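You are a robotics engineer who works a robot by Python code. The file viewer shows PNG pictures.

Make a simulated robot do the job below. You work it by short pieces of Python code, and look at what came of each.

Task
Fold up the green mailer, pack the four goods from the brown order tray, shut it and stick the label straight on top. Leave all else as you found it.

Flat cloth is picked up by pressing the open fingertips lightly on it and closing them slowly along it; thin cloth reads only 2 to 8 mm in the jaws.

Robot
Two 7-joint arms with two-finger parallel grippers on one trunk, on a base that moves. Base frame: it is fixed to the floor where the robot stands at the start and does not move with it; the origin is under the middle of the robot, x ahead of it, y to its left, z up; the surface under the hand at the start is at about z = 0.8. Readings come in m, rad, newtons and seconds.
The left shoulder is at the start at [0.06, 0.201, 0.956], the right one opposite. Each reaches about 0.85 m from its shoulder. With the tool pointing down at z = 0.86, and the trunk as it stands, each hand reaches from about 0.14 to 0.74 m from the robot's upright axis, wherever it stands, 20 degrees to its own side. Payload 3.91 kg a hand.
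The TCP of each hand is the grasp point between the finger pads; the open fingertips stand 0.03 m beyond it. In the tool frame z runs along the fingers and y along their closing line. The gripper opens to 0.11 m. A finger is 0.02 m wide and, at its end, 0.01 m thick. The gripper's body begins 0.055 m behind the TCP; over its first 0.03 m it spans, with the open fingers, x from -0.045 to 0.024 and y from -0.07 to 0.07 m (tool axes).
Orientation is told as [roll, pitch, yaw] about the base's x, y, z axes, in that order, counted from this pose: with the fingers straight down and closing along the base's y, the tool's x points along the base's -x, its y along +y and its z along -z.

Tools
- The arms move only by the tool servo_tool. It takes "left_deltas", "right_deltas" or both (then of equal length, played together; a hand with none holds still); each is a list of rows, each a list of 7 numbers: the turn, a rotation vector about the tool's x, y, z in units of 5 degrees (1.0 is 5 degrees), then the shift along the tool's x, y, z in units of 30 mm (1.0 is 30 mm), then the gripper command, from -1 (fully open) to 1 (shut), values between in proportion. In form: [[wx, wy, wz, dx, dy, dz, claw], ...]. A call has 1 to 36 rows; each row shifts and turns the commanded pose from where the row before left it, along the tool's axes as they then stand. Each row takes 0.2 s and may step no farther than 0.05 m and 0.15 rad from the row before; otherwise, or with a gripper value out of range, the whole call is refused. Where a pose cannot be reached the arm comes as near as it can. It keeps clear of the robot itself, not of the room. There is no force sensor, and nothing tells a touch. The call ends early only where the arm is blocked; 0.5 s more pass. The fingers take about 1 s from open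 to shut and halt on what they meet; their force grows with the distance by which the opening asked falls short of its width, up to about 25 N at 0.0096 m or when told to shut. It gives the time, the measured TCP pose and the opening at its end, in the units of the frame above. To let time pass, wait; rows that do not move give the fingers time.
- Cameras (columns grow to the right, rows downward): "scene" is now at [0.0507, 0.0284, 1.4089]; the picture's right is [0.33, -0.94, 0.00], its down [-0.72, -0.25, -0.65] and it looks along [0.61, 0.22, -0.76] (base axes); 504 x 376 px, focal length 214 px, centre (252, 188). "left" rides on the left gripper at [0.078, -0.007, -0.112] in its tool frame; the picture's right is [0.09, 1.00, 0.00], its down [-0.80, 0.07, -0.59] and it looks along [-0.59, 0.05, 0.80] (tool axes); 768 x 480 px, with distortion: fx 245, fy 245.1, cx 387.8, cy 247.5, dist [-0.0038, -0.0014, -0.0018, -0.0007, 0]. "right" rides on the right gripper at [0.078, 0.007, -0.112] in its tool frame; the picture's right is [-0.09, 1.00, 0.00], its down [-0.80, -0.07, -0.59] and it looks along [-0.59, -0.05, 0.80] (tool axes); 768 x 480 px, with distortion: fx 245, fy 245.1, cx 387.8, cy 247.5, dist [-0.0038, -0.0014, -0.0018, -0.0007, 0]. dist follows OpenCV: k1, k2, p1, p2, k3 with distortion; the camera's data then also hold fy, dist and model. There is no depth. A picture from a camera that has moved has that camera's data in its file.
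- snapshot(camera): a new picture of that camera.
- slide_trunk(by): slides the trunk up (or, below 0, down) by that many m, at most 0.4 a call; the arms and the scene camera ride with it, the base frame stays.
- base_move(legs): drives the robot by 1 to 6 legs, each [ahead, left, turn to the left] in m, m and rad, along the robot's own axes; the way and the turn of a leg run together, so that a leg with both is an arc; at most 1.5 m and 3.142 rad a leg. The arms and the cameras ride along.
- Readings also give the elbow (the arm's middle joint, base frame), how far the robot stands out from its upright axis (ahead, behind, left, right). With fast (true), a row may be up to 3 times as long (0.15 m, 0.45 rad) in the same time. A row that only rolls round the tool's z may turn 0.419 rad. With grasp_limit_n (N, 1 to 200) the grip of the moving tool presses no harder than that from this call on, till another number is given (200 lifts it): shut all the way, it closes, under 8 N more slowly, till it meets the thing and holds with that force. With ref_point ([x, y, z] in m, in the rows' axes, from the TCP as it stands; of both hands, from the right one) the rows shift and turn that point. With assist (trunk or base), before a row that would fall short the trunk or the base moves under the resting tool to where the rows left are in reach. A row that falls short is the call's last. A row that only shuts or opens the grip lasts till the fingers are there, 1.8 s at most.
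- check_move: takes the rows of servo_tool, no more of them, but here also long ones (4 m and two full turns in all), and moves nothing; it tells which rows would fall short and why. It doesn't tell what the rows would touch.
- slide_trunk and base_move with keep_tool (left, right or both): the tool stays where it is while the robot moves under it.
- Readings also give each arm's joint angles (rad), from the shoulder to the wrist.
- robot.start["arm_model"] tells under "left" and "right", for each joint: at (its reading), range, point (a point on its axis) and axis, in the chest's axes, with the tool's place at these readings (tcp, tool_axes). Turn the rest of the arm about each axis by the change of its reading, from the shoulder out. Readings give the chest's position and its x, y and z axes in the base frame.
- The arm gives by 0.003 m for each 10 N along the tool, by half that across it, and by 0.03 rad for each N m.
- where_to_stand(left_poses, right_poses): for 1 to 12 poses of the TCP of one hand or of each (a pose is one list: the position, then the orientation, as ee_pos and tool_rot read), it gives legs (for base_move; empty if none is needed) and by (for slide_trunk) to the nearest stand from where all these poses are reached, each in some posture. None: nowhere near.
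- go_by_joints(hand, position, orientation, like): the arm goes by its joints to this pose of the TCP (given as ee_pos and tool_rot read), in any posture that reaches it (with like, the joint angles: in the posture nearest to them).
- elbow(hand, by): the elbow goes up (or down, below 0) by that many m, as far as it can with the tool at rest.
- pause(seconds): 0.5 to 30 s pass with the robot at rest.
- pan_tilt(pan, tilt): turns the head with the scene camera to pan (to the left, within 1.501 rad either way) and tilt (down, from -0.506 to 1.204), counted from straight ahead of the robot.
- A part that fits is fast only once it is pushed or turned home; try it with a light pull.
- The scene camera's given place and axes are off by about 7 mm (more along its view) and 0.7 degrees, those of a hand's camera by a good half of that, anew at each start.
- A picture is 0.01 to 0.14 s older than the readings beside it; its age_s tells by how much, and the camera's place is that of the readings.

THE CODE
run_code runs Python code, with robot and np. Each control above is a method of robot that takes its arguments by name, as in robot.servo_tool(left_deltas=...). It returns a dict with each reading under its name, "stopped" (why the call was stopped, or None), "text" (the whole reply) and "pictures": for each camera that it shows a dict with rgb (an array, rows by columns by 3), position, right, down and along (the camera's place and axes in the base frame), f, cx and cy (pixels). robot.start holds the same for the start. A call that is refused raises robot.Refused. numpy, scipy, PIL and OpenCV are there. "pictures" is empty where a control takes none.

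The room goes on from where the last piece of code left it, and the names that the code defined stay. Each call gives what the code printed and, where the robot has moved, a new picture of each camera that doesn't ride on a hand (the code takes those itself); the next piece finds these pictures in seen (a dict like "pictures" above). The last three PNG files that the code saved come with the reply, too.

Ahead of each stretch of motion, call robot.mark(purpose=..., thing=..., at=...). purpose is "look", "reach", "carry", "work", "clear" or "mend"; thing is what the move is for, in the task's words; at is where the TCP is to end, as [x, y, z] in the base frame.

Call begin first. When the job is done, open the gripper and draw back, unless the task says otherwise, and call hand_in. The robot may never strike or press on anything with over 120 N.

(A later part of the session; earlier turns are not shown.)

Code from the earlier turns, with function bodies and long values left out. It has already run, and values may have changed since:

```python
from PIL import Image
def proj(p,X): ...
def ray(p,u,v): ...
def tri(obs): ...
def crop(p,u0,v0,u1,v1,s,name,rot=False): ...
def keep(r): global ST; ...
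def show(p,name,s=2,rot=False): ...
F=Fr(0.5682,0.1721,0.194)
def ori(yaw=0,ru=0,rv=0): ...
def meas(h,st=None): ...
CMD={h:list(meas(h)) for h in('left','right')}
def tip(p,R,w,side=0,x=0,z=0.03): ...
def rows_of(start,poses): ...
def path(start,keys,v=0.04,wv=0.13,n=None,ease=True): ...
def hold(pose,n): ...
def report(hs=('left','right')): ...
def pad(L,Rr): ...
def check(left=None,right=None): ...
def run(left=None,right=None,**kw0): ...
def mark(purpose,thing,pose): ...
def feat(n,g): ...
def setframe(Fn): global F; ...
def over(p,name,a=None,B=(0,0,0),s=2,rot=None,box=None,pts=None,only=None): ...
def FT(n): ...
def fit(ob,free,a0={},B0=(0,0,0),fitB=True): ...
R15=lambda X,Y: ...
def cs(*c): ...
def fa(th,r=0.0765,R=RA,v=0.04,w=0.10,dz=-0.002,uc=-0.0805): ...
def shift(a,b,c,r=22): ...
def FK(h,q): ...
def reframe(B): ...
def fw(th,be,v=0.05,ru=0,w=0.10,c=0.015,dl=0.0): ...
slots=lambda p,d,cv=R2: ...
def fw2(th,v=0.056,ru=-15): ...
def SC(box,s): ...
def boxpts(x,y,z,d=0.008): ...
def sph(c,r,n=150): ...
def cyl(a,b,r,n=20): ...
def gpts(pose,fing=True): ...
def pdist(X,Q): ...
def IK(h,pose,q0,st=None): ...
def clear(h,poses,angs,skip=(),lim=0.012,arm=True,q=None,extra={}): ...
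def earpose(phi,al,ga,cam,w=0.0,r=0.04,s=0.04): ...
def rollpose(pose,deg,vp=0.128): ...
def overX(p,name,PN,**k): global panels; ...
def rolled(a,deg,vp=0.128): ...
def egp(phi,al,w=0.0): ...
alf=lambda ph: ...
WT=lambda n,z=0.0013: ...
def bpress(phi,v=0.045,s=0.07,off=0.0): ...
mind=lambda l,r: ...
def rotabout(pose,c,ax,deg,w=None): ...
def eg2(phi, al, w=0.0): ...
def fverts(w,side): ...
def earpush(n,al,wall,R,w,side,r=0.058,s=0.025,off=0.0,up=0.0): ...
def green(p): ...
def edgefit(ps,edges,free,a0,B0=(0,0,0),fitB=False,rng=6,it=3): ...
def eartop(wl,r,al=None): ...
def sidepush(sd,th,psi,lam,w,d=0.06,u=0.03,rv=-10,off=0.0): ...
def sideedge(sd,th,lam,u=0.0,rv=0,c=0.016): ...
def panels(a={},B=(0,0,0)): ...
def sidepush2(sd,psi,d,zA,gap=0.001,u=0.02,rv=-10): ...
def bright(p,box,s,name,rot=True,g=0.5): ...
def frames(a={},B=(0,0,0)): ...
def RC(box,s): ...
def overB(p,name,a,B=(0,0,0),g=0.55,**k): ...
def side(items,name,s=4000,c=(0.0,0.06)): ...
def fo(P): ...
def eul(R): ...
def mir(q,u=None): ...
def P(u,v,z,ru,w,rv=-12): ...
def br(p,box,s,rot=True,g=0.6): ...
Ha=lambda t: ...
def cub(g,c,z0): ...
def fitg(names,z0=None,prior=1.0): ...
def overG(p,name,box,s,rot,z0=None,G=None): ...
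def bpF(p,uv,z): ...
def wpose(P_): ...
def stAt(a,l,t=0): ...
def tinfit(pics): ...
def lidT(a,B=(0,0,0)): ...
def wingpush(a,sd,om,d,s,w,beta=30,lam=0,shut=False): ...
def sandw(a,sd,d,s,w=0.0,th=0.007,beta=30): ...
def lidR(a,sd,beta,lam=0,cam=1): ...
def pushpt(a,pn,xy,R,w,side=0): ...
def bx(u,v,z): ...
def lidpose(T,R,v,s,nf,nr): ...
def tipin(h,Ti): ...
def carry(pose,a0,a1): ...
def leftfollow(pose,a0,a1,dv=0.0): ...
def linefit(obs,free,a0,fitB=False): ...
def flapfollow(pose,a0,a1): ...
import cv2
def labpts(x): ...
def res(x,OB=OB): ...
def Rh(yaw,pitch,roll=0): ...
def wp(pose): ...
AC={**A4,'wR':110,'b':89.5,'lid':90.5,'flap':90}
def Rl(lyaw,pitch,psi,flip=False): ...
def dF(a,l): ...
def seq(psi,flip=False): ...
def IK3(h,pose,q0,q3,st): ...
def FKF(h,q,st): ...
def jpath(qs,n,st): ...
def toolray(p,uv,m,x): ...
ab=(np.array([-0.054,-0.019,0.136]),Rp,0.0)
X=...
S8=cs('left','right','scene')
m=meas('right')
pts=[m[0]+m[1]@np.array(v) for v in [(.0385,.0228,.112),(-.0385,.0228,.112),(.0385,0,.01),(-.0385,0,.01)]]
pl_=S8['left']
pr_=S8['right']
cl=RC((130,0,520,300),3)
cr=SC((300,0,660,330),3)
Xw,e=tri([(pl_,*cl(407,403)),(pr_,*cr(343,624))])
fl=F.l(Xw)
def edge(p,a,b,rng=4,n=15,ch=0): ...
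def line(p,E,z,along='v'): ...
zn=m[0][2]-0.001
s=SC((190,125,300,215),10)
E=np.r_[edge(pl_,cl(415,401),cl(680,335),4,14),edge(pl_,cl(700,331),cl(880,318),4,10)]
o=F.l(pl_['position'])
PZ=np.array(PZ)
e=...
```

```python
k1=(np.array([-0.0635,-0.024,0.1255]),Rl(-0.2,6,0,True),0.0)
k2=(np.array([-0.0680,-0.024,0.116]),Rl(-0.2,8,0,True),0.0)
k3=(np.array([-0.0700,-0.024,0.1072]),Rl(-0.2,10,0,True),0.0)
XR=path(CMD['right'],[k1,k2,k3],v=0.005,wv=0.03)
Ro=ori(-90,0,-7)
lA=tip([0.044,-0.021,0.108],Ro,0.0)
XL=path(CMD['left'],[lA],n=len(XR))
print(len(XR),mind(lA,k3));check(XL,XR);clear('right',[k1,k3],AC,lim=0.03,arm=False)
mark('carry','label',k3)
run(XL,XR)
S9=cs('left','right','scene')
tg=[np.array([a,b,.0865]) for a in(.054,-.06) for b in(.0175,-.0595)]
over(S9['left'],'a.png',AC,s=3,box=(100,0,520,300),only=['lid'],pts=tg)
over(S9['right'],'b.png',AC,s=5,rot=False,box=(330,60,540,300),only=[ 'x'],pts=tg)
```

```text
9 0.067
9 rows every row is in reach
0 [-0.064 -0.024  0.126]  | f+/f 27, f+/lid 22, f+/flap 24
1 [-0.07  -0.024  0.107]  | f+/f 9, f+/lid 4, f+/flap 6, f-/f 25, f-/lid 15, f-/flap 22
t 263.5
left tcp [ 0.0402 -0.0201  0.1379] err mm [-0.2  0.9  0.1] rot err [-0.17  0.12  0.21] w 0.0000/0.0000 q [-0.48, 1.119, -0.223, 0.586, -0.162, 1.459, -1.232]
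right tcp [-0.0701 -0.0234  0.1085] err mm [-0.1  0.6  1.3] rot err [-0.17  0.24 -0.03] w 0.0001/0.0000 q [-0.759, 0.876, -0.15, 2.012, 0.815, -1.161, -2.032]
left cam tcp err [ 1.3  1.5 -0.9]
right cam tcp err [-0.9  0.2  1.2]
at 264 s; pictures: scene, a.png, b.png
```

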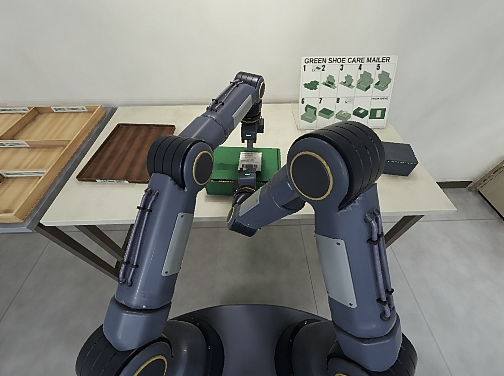

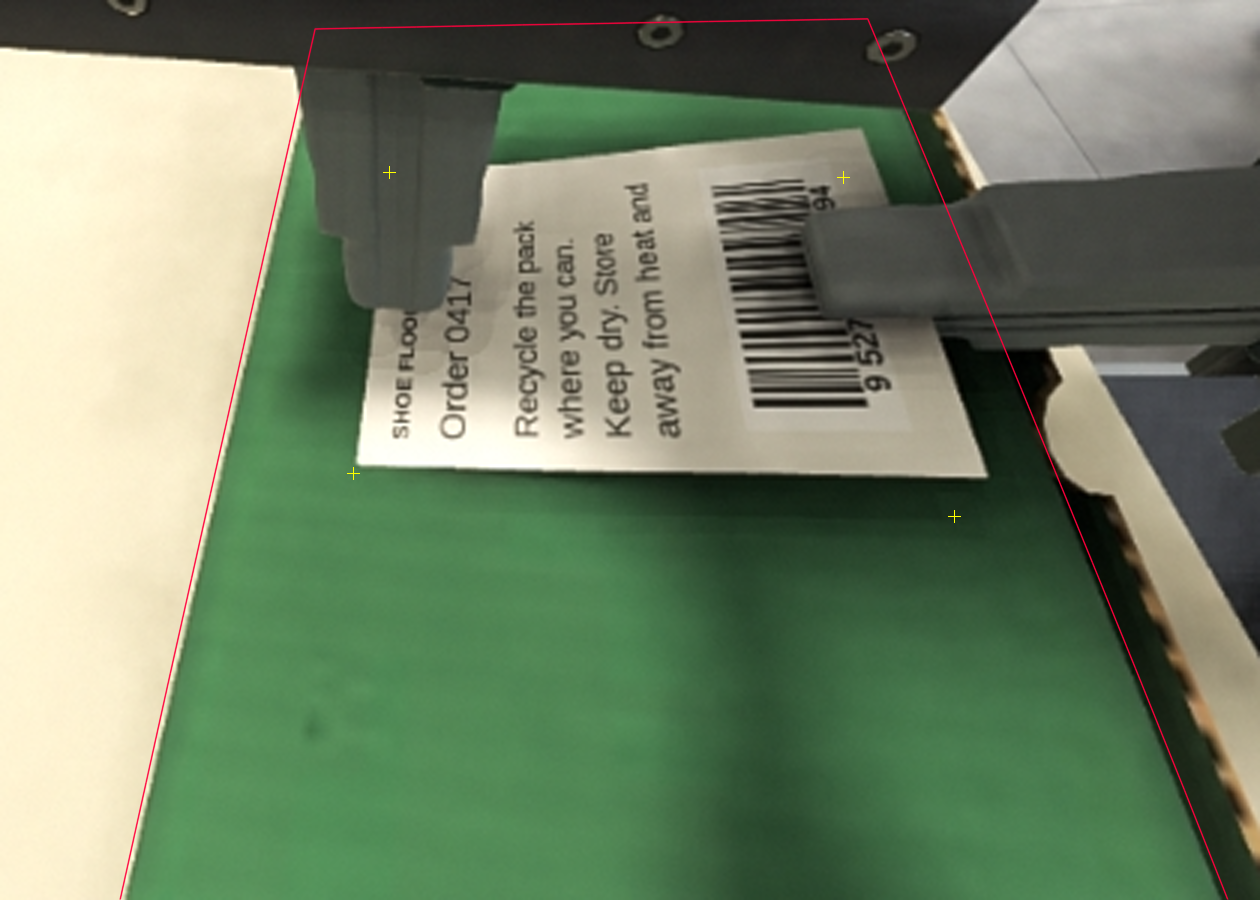

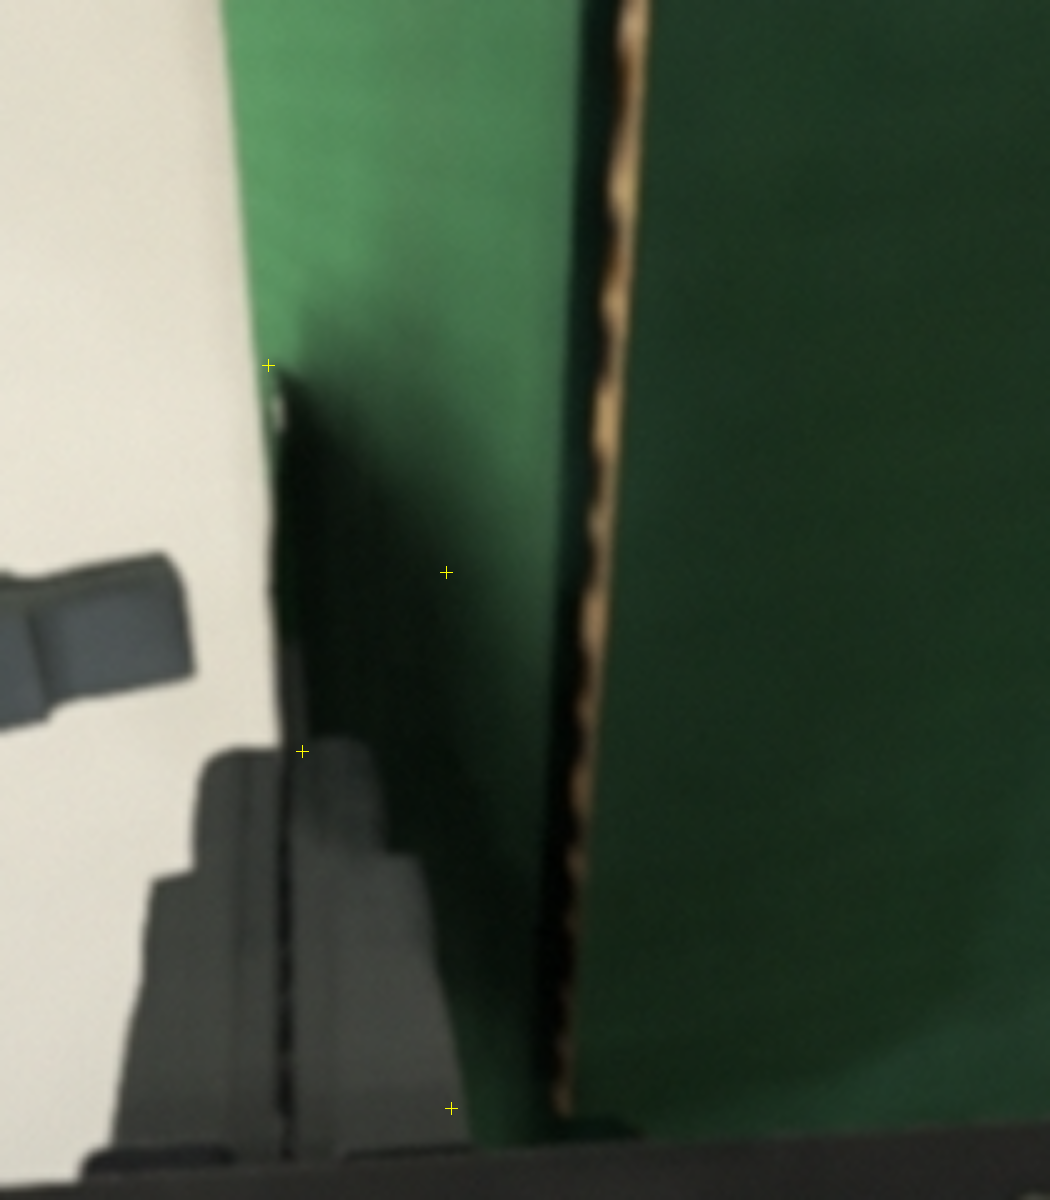

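```python
p9=S9['left'];c9=RC((100,0,520,300),3)
lb=line(p9,edge(p9,c9(295,150),c9(132,880)),.0865);lf=line(p9,edge(p9,c9(359,455),c9(373,322),3),.0870)
ln_=line(p9,np.r_[edge(p9,c9(982,466),c9(942,345),3),edge(p9,c9(884,195),c9(867,140),3,6)],0.1072)
print('lid back',lb,'far',lf,'near',ln_,'corners',bpF(p9,c9(357,465),.087).round(4),bpF(p9,c9(987,478),.1072).round(4))
if abs(ln_[0]-lb[0])<2:
    lB=tip([0.044,-0.021,0.0850],Ro,0.0)
    mark('work','label',lB)
    run(path(CMD['left'],[lB],v=0.006),None)
    S10=cs('left','right','scene')
    over(S10['left'],'a.png',AC,s=3,box=(80,0,500,300),only=['lid'],pts=tg)
    bright(S10['right'],(330,60,540,300),5,'b.png',False)
```

```text
lid back (-0.34, 0.0823) far (-0.4, 0.0533) near (0.15, -0.0566) corners [0.0533 0.016  0.087 ] [-0.0563  0.0159  0.1072]
t 264.9
left tcp [ 0.0403 -0.0188  0.1173] err mm [-0.   2.2  2.5] rot err [-0.29  0.01  0.21] w 0.0000/0.0000 q [-0.475, 1.115, -0.223, 0.66, -0.164, 1.386, -1.225]
right tcp [-0.0701 -0.0234  0.1087] err mm [-0.1  0.6  1.5] rot err [-0.17  0.24 -0.03] w 0.0001/0.0000 q [-0.759, 0.876, -0.15, 2.012, 0.815, -1.161, -2.032]
left cam tcp err [0.1 1.5 0.2]
right cam tcp err [-0.9  0.3  1.3]
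at 265 s; pictures: scene, a.png, b.png
```

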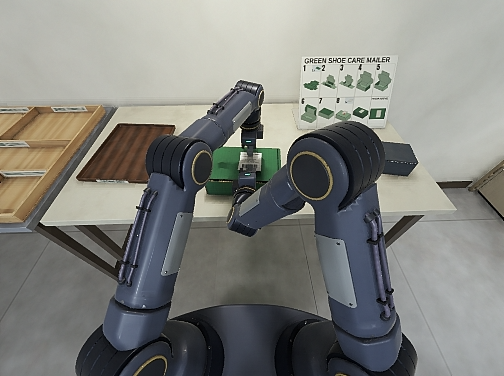

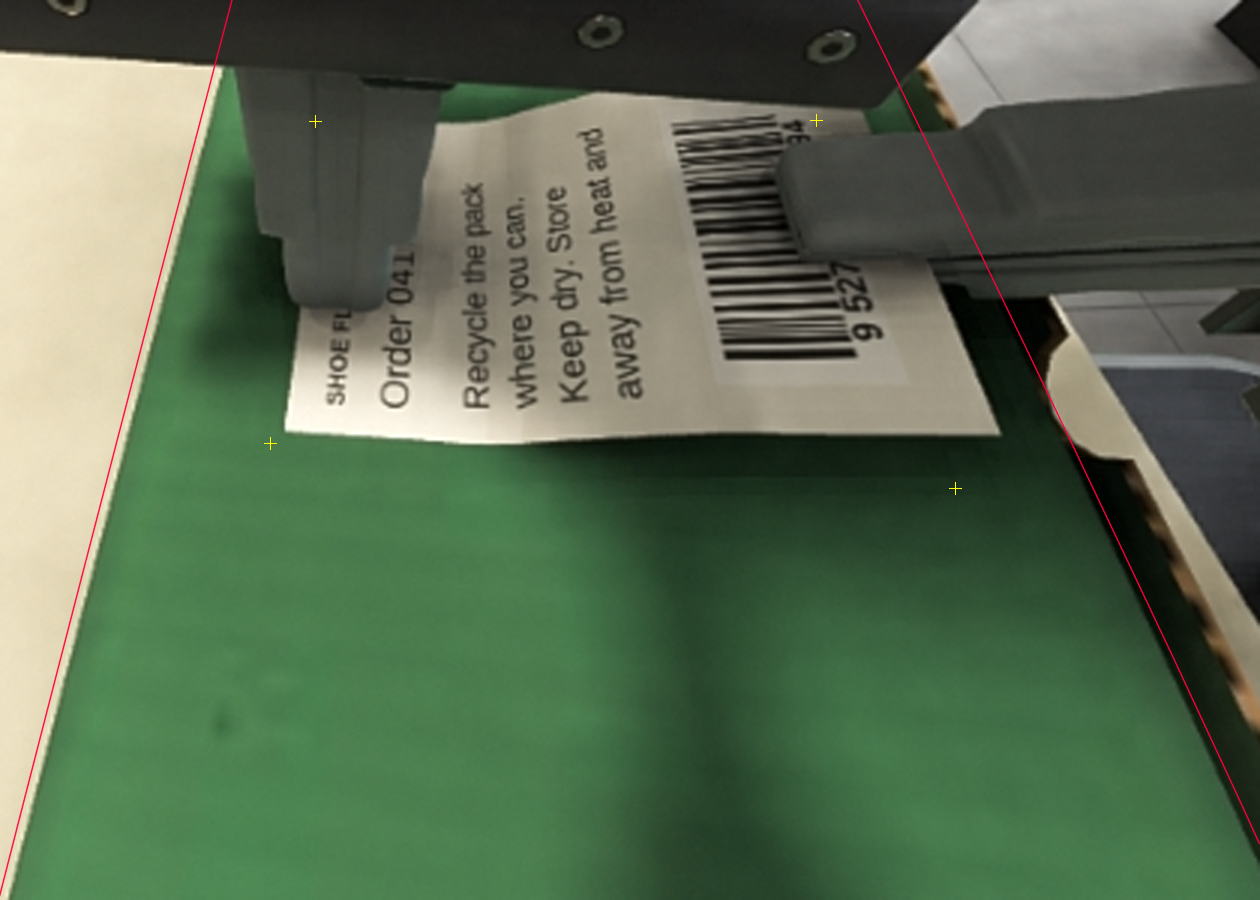

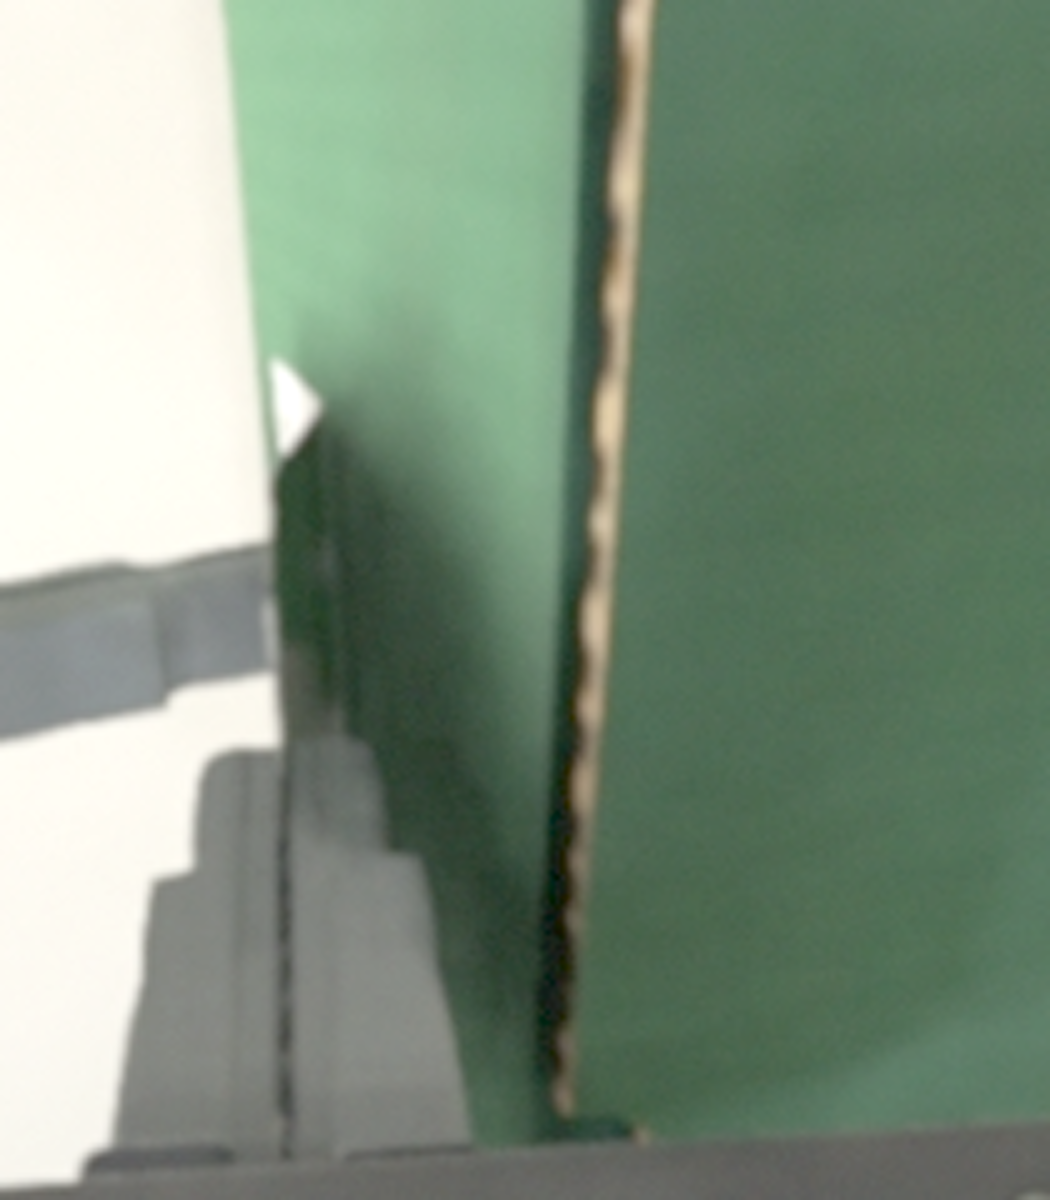

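```python
c=CMD['right'];op=(c[0],c[1],0.006)
o1=(c[0]+[-0.028,0,0.002],c[1],0.008);o2=(c[0]+[-0.065,-0.002,0.008],c[1],0.018)
X=[op,op]+path(op,[o1,o2],v=0.014)
check(None,X)
mark('clear','label',o2)
run(None,X)
S11=cs('left','right','scene')
over(S11['left'],'a.png',AC,s=3,box=(80,0,500,300),only=['lid'],pts=tg)
bright(S11['right'],(330,60,540,300),5,'b.png',False,0.7)
```

```text
9 rows every row is in reach
t 269.0
left tcp [ 0.0402 -0.0188  0.1171] err mm [-0.1  2.2  2.3] rot err [-0.29  0.12  0.21] w 0.0000/0.0000 q [-0.475, 1.119, -0.222, 0.656, -0.164, 1.388, -1.227]
right tcp [-0.1352 -0.0236  0.1155] err mm [-0.2  2.4  0.3] rot err [-0.17  0.24  0.09] w 0.0179/0.0180 q [-0.869, 0.82, -0.103, 2.18, 0.923, -1.274, -1.993]
left cam tcp err [0.1 1.5 0. ]
right cam tcp err [0.3 1.4 0.7]
at 269 s; pictures: scene, a.png, b.png
```

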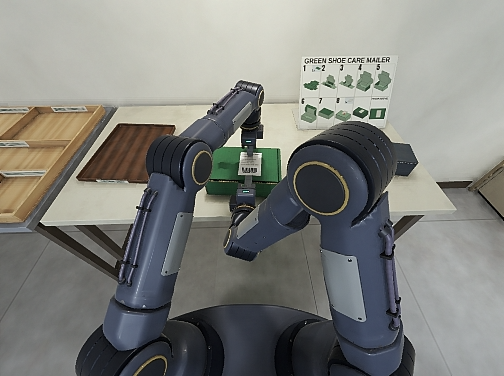

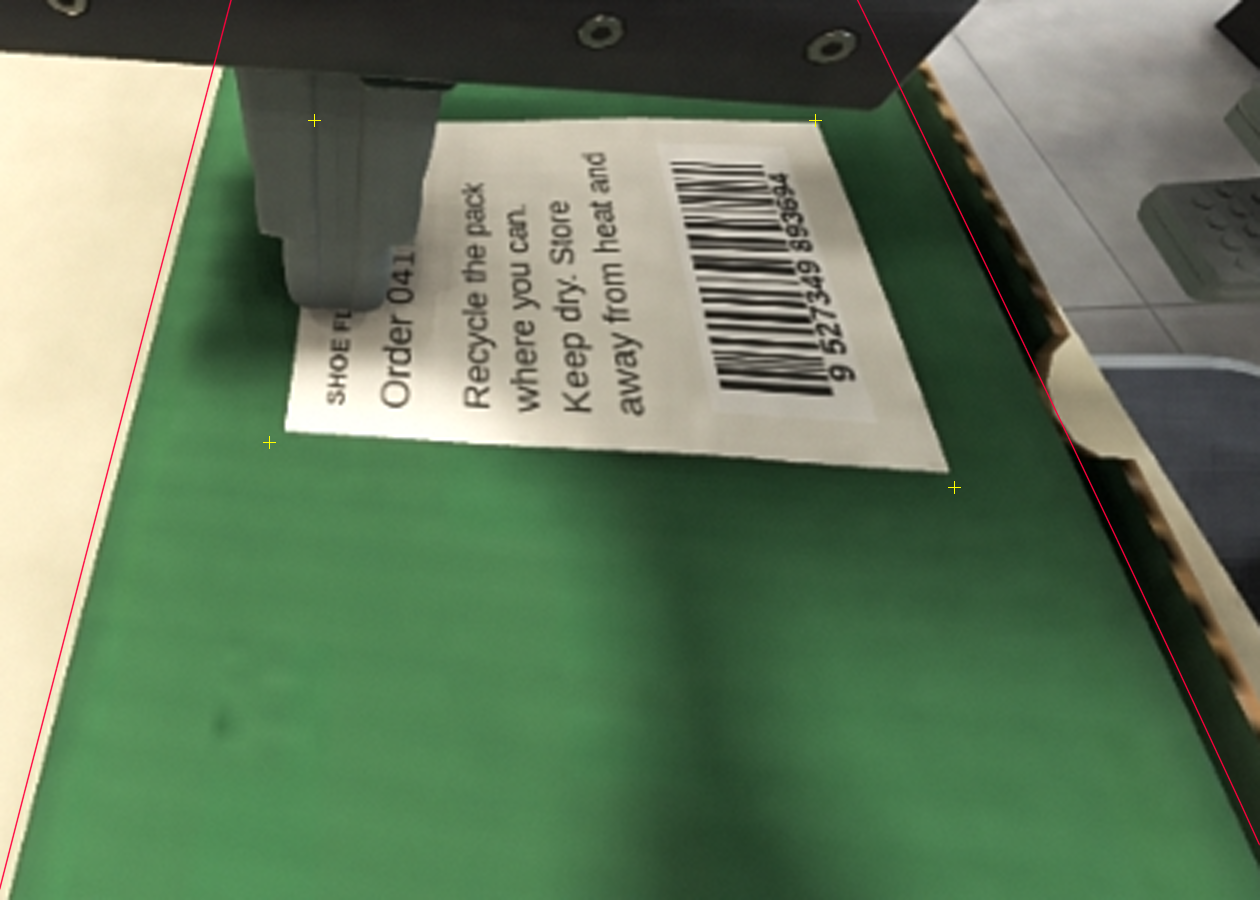

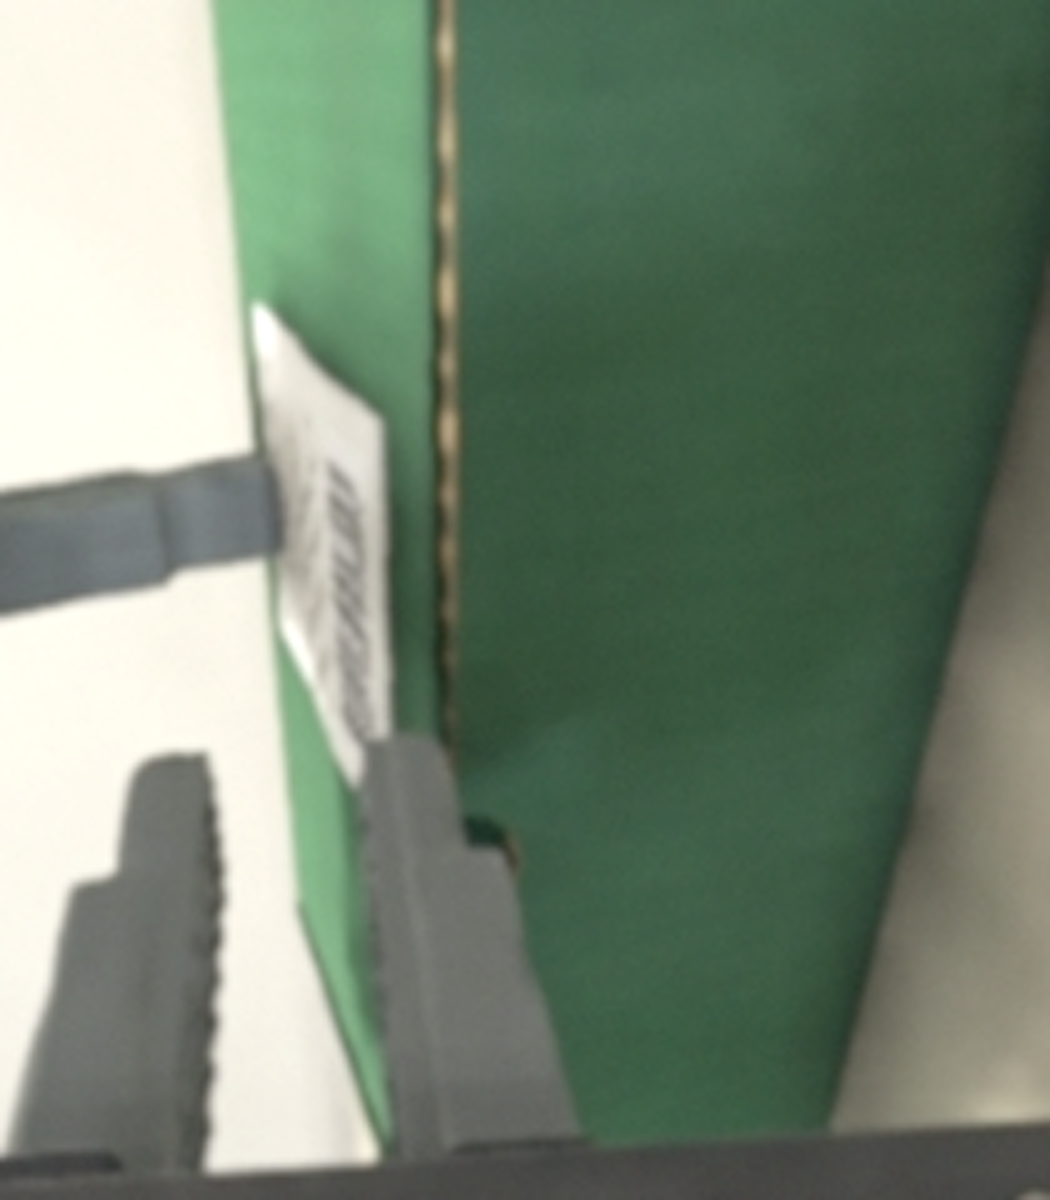

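```python
Rv=ori(-90,0,-2)
f2=tip([0.044,-0.021,0.0835],Ro,0.0)
up=tip([0.036,-0.022,0.094],ori(-90,0,-6),0.0);dn=tip([0.002,-0.022,0.094],ori(-90,0,-3),0.0)
mB=tip([-0.002,-0.022,0.0828],Rv,0.0)
X=[f2,f2,f2,tip([0.043,-0.021,0.090],Ro,0.0),up,tip([0.018,-0.022,0.096],ori(-90,0,-4.5),0.0),dn,tip([-0.002,-0.022,0.0895],Rv,0.0),tip([-0.002,-0.022,0.0855],Rv,0.0),mB,mB]
mark('work','label',mB)
run(X,None)
S12=cs('left','right','scene')
over(S12['left'],'a.png',AC,s=2.6,box=(150,0,630,330),only=['lid'],pts=tg)
bright(S12['right'],(330,0,540,240),5,'b.png',False,0.7);bright(S11['right'],(330,0,540,240),5,'c.png',False,0.7)
```

```text
t 271.4
left tcp [-0.0018 -0.0207  0.114 ] err mm [1.2 1.3 1.2] rot err [-0.17 -0.01 -0.13] w 0.0000/0.0000 q [-0.504, 1.023, -0.209, 0.848, -0.157, 1.382, -1.201]
right tcp [-0.1353 -0.0237  0.1155] err mm [-0.3  2.3  0.3] rot err [-0.17  0.24  0.09] w 0.0179/0.0180 q [-0.867, 0.82, -0.103, 2.18, 0.923, -1.274, -1.993]
left cam tcp err [ 0.3  2.4 -0.1]
right cam tcp err [0.2 1.3 0.7]
at 271 s; pictures: scene, a.png, b.png, c.png
```

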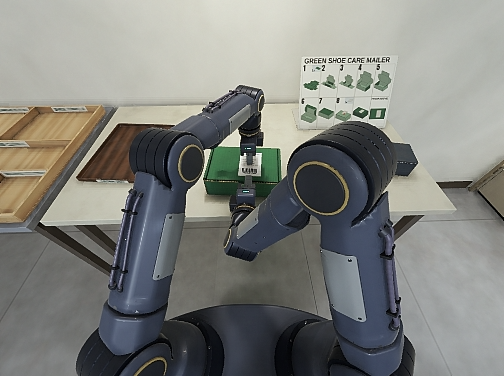

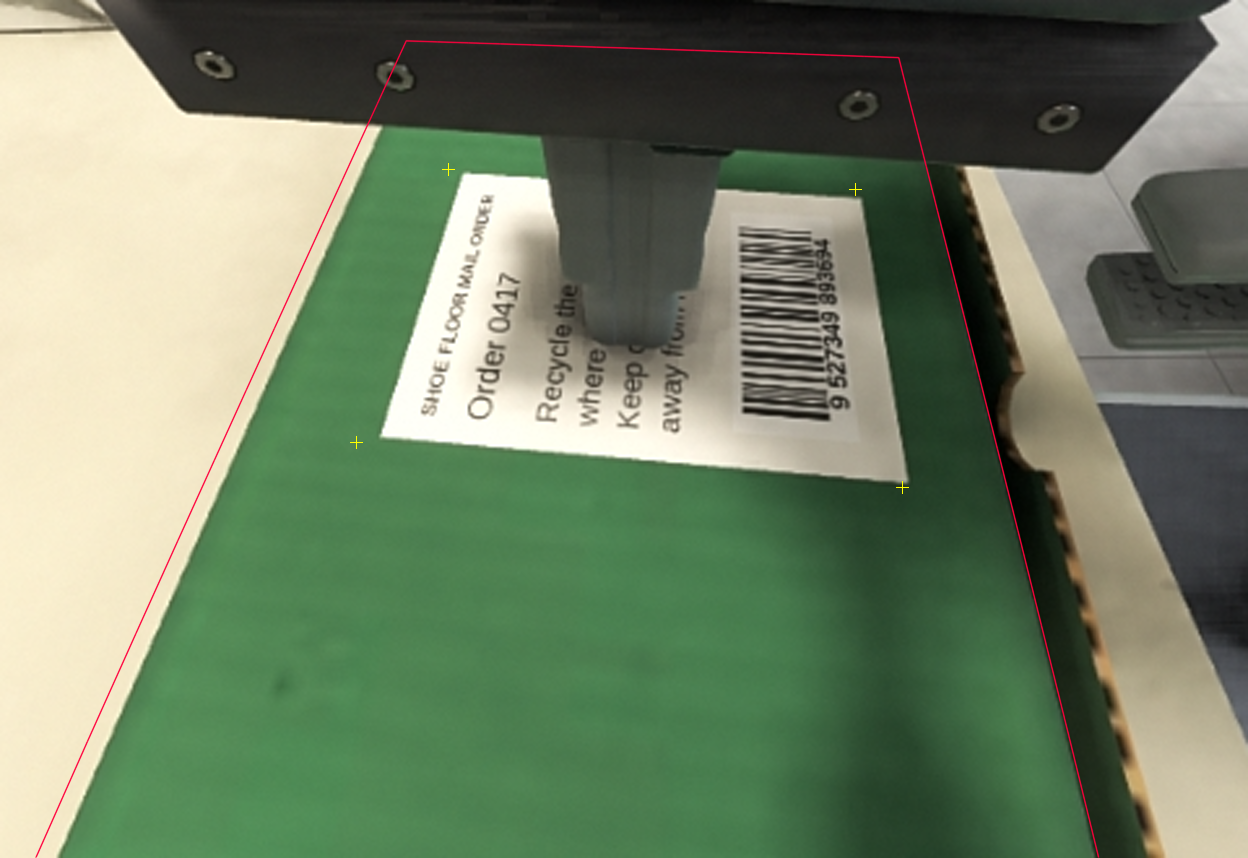

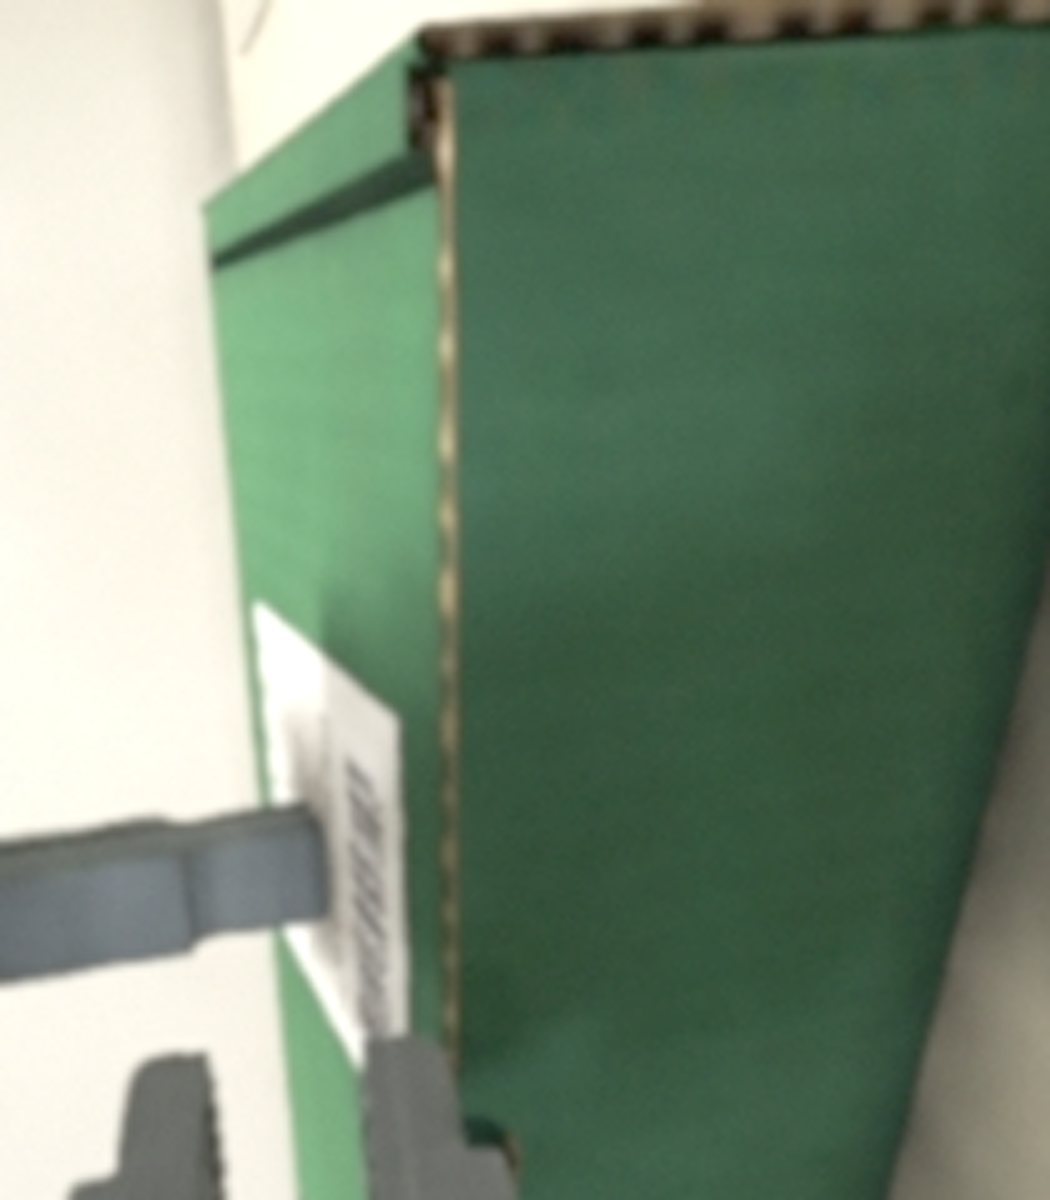

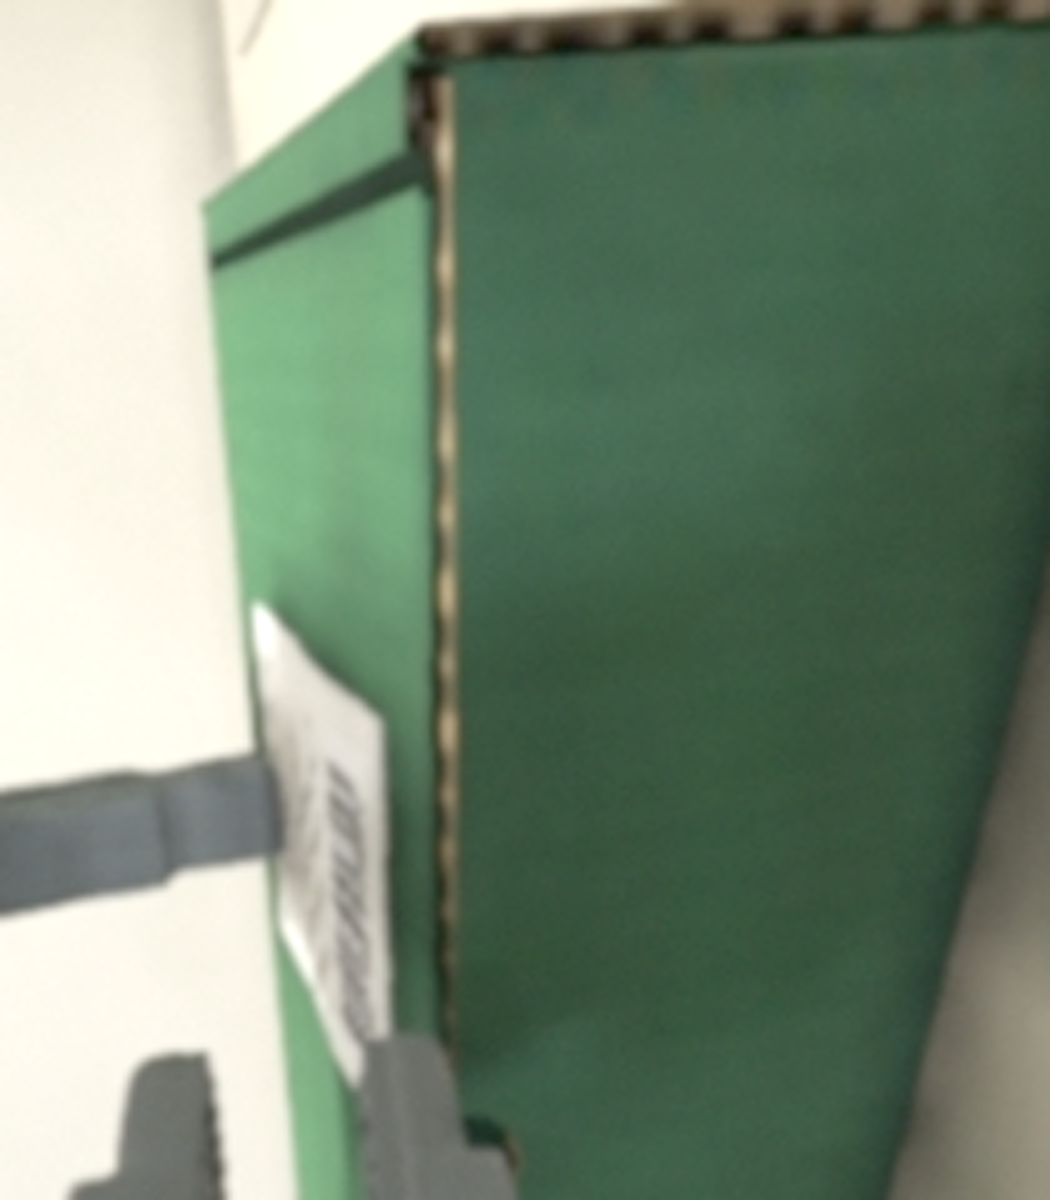

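```python
Rn=ori(-90,0,0)
nA=tip([-0.039,-0.022,0.092],Rn,0.0)
X=[tip([-0.003,-0.022,0.0875],Rv,0.0),tip([-0.008,-0.022,0.093],Rv,0.0),tip([-0.021,-0.022,0.095],ori(-90,0,-1),0.0),tip([-0.034,-0.022,0.094],Rn,0.0),nA]
print(mind(nA,CMD['right']))
mark('work','label',tip([-0.039,-0.022,0.081],Rn,0.0))
run(X,None)
S13=cs('left','right','scene')
bright(S13['right'],(370,105,430,225),9,'a.png',False,0.9);bright(S12['right'],(370,105,430,225),9,'b.png',False,0.9);bright(S11['right'],(370,105,430,225),9,'c.png',False,0.9)
ims=[Image.open(n) for n in('c.png','b.png','a.png')];W_=Image.new('RGB',(540*3,1080));[W_.paste(i,(540*k,0)) for k,i in enumerate(ims)];W_.save('m.png')
crop(S13['left'],280,80,620,300,4,'b.png',True)
```

```text
0.043
t 272.8
left tcp [-0.0398 -0.0218  0.123 ] err mm [-0.8  0.2  1. ] rot err [-0.34  0.   -0.02] w 0.0000/0.0000 q [-0.543, 0.92, -0.204, 1.019, -0.159, 1.353, -1.166]
right tcp [-0.1351 -0.0238  0.1154] err mm [-0.1  2.2  0.2] rot err [-0.17  0.24  0.09] w 0.0179/0.0180 q [-0.867, 0.82, -0.105, 2.18, 0.923, -1.274, -1.993]
left cam tcp err [ 0.1  1.4 -0.4]
right cam tcp err [0.4 1.4 0.7]
at 273 s; pictures: scene, c.png, m.png, b.png
```

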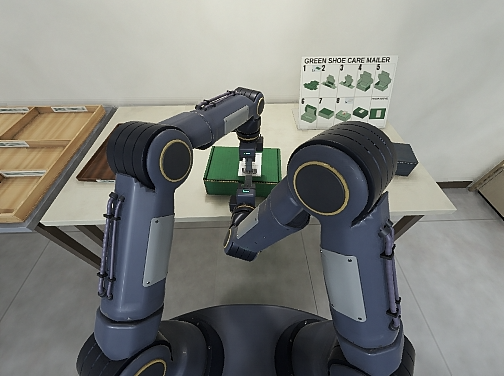

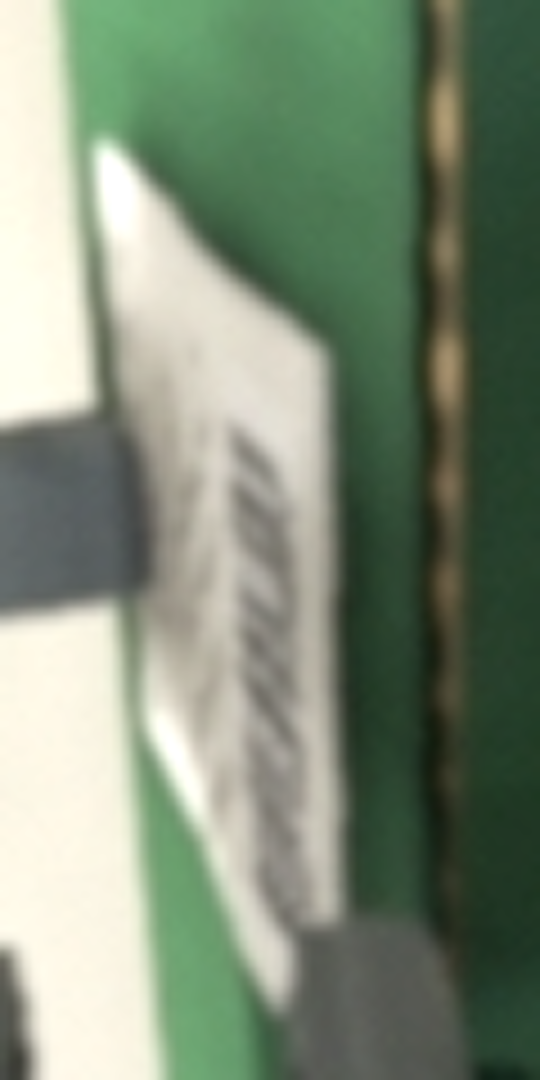

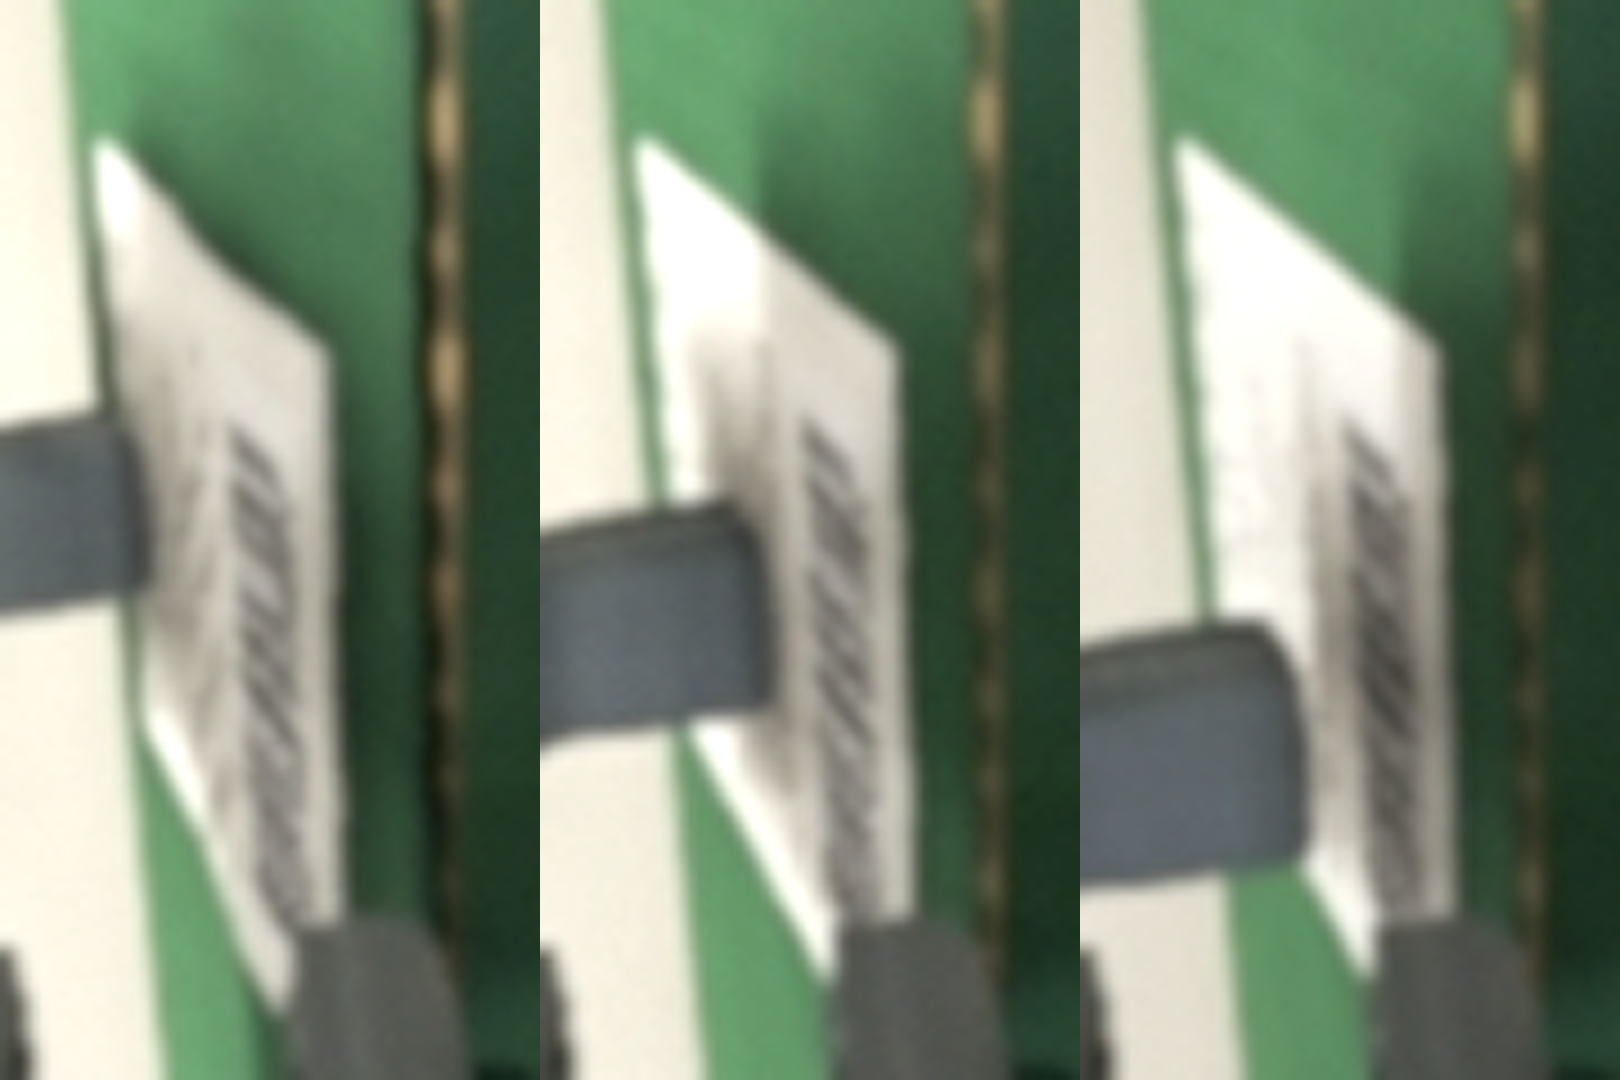

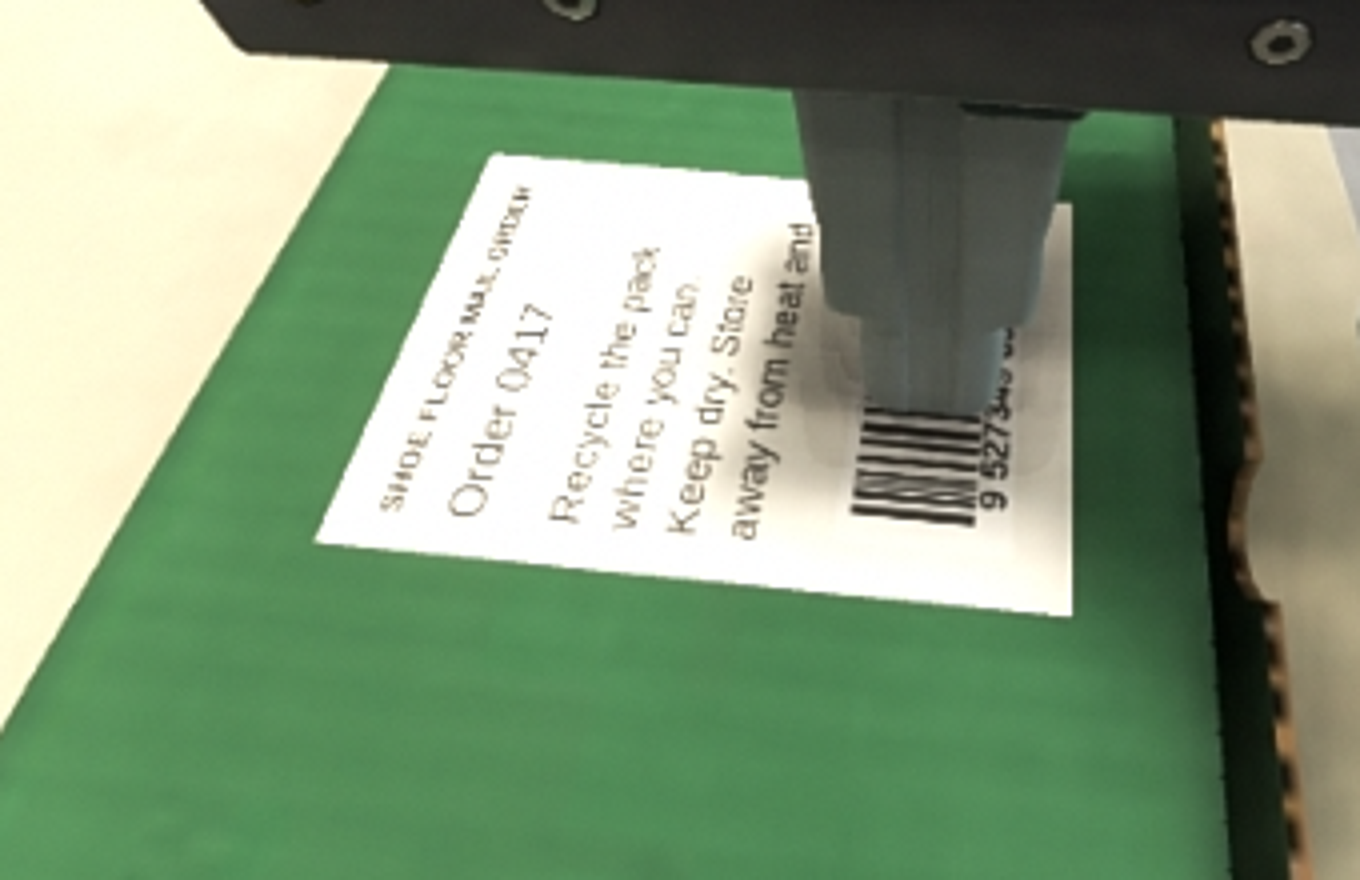

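```python
def side(ps,box,s,name):
    ims=[]
    for p in ps: bright(p,box,s,'t_.png',False,0.8);ims.append(Image.open('t_.png').copy())
    W_=Image.new('RGB',(sum(i.width for i in ims),ims[0].height));x=0
    for i in ims:W_.paste(i,(x,0));x+=i.width
    W_.save(name)
side([S9['right'],S10['right']],(325,160,395,215),11,'a.png')
side([S11['right'],S12['right'],S13['right']],(345,145,405,210),9,'b.png')
for n,Sx,pose in [('S9',S9,lA),('S10',S10,lB),('S11',S11,lB),('S12',S12,mB),('S13',S13,nA)]:
    R=pose[1];print(n,[proj(Sx['right'],F.w(pose[0]+R@np.array(v))).round(2).tolist() for v in [(-.01,-.0135,.012),(.01,-.0135,.012),(-.01,-.01,.03),(.01,-.01,.03)]],R[:,1].round(2))
```

```text
S9 [[348.36, 179.34], [352.25, 200.6], [367.56, 174.35], [370.36, 195.29]] [0.99 0.   0.12]
S10 [[374.75, 175.42], [377.23, 196.68], [393.01, 170.59], [394.5, 191.52]] [0.99 0.   0.12]
S11 [[373.05, 155.21], [375.15, 173.31], [387.83, 151.73], [389.27, 169.58]] [0.99 0.   0.12]
S12 [[380.09, 166.61], [382.16, 186.85], [397.71, 162.7], [398.9, 182.72]] [1.   0.   0.03]
S13 [[375.3, 181.83], [377.93, 204.13], [395.96, 177.2], [397.41, 199.28]] [1. 0. 0.]
at 273 s; pictures: a.png, t_.png, b.png
```

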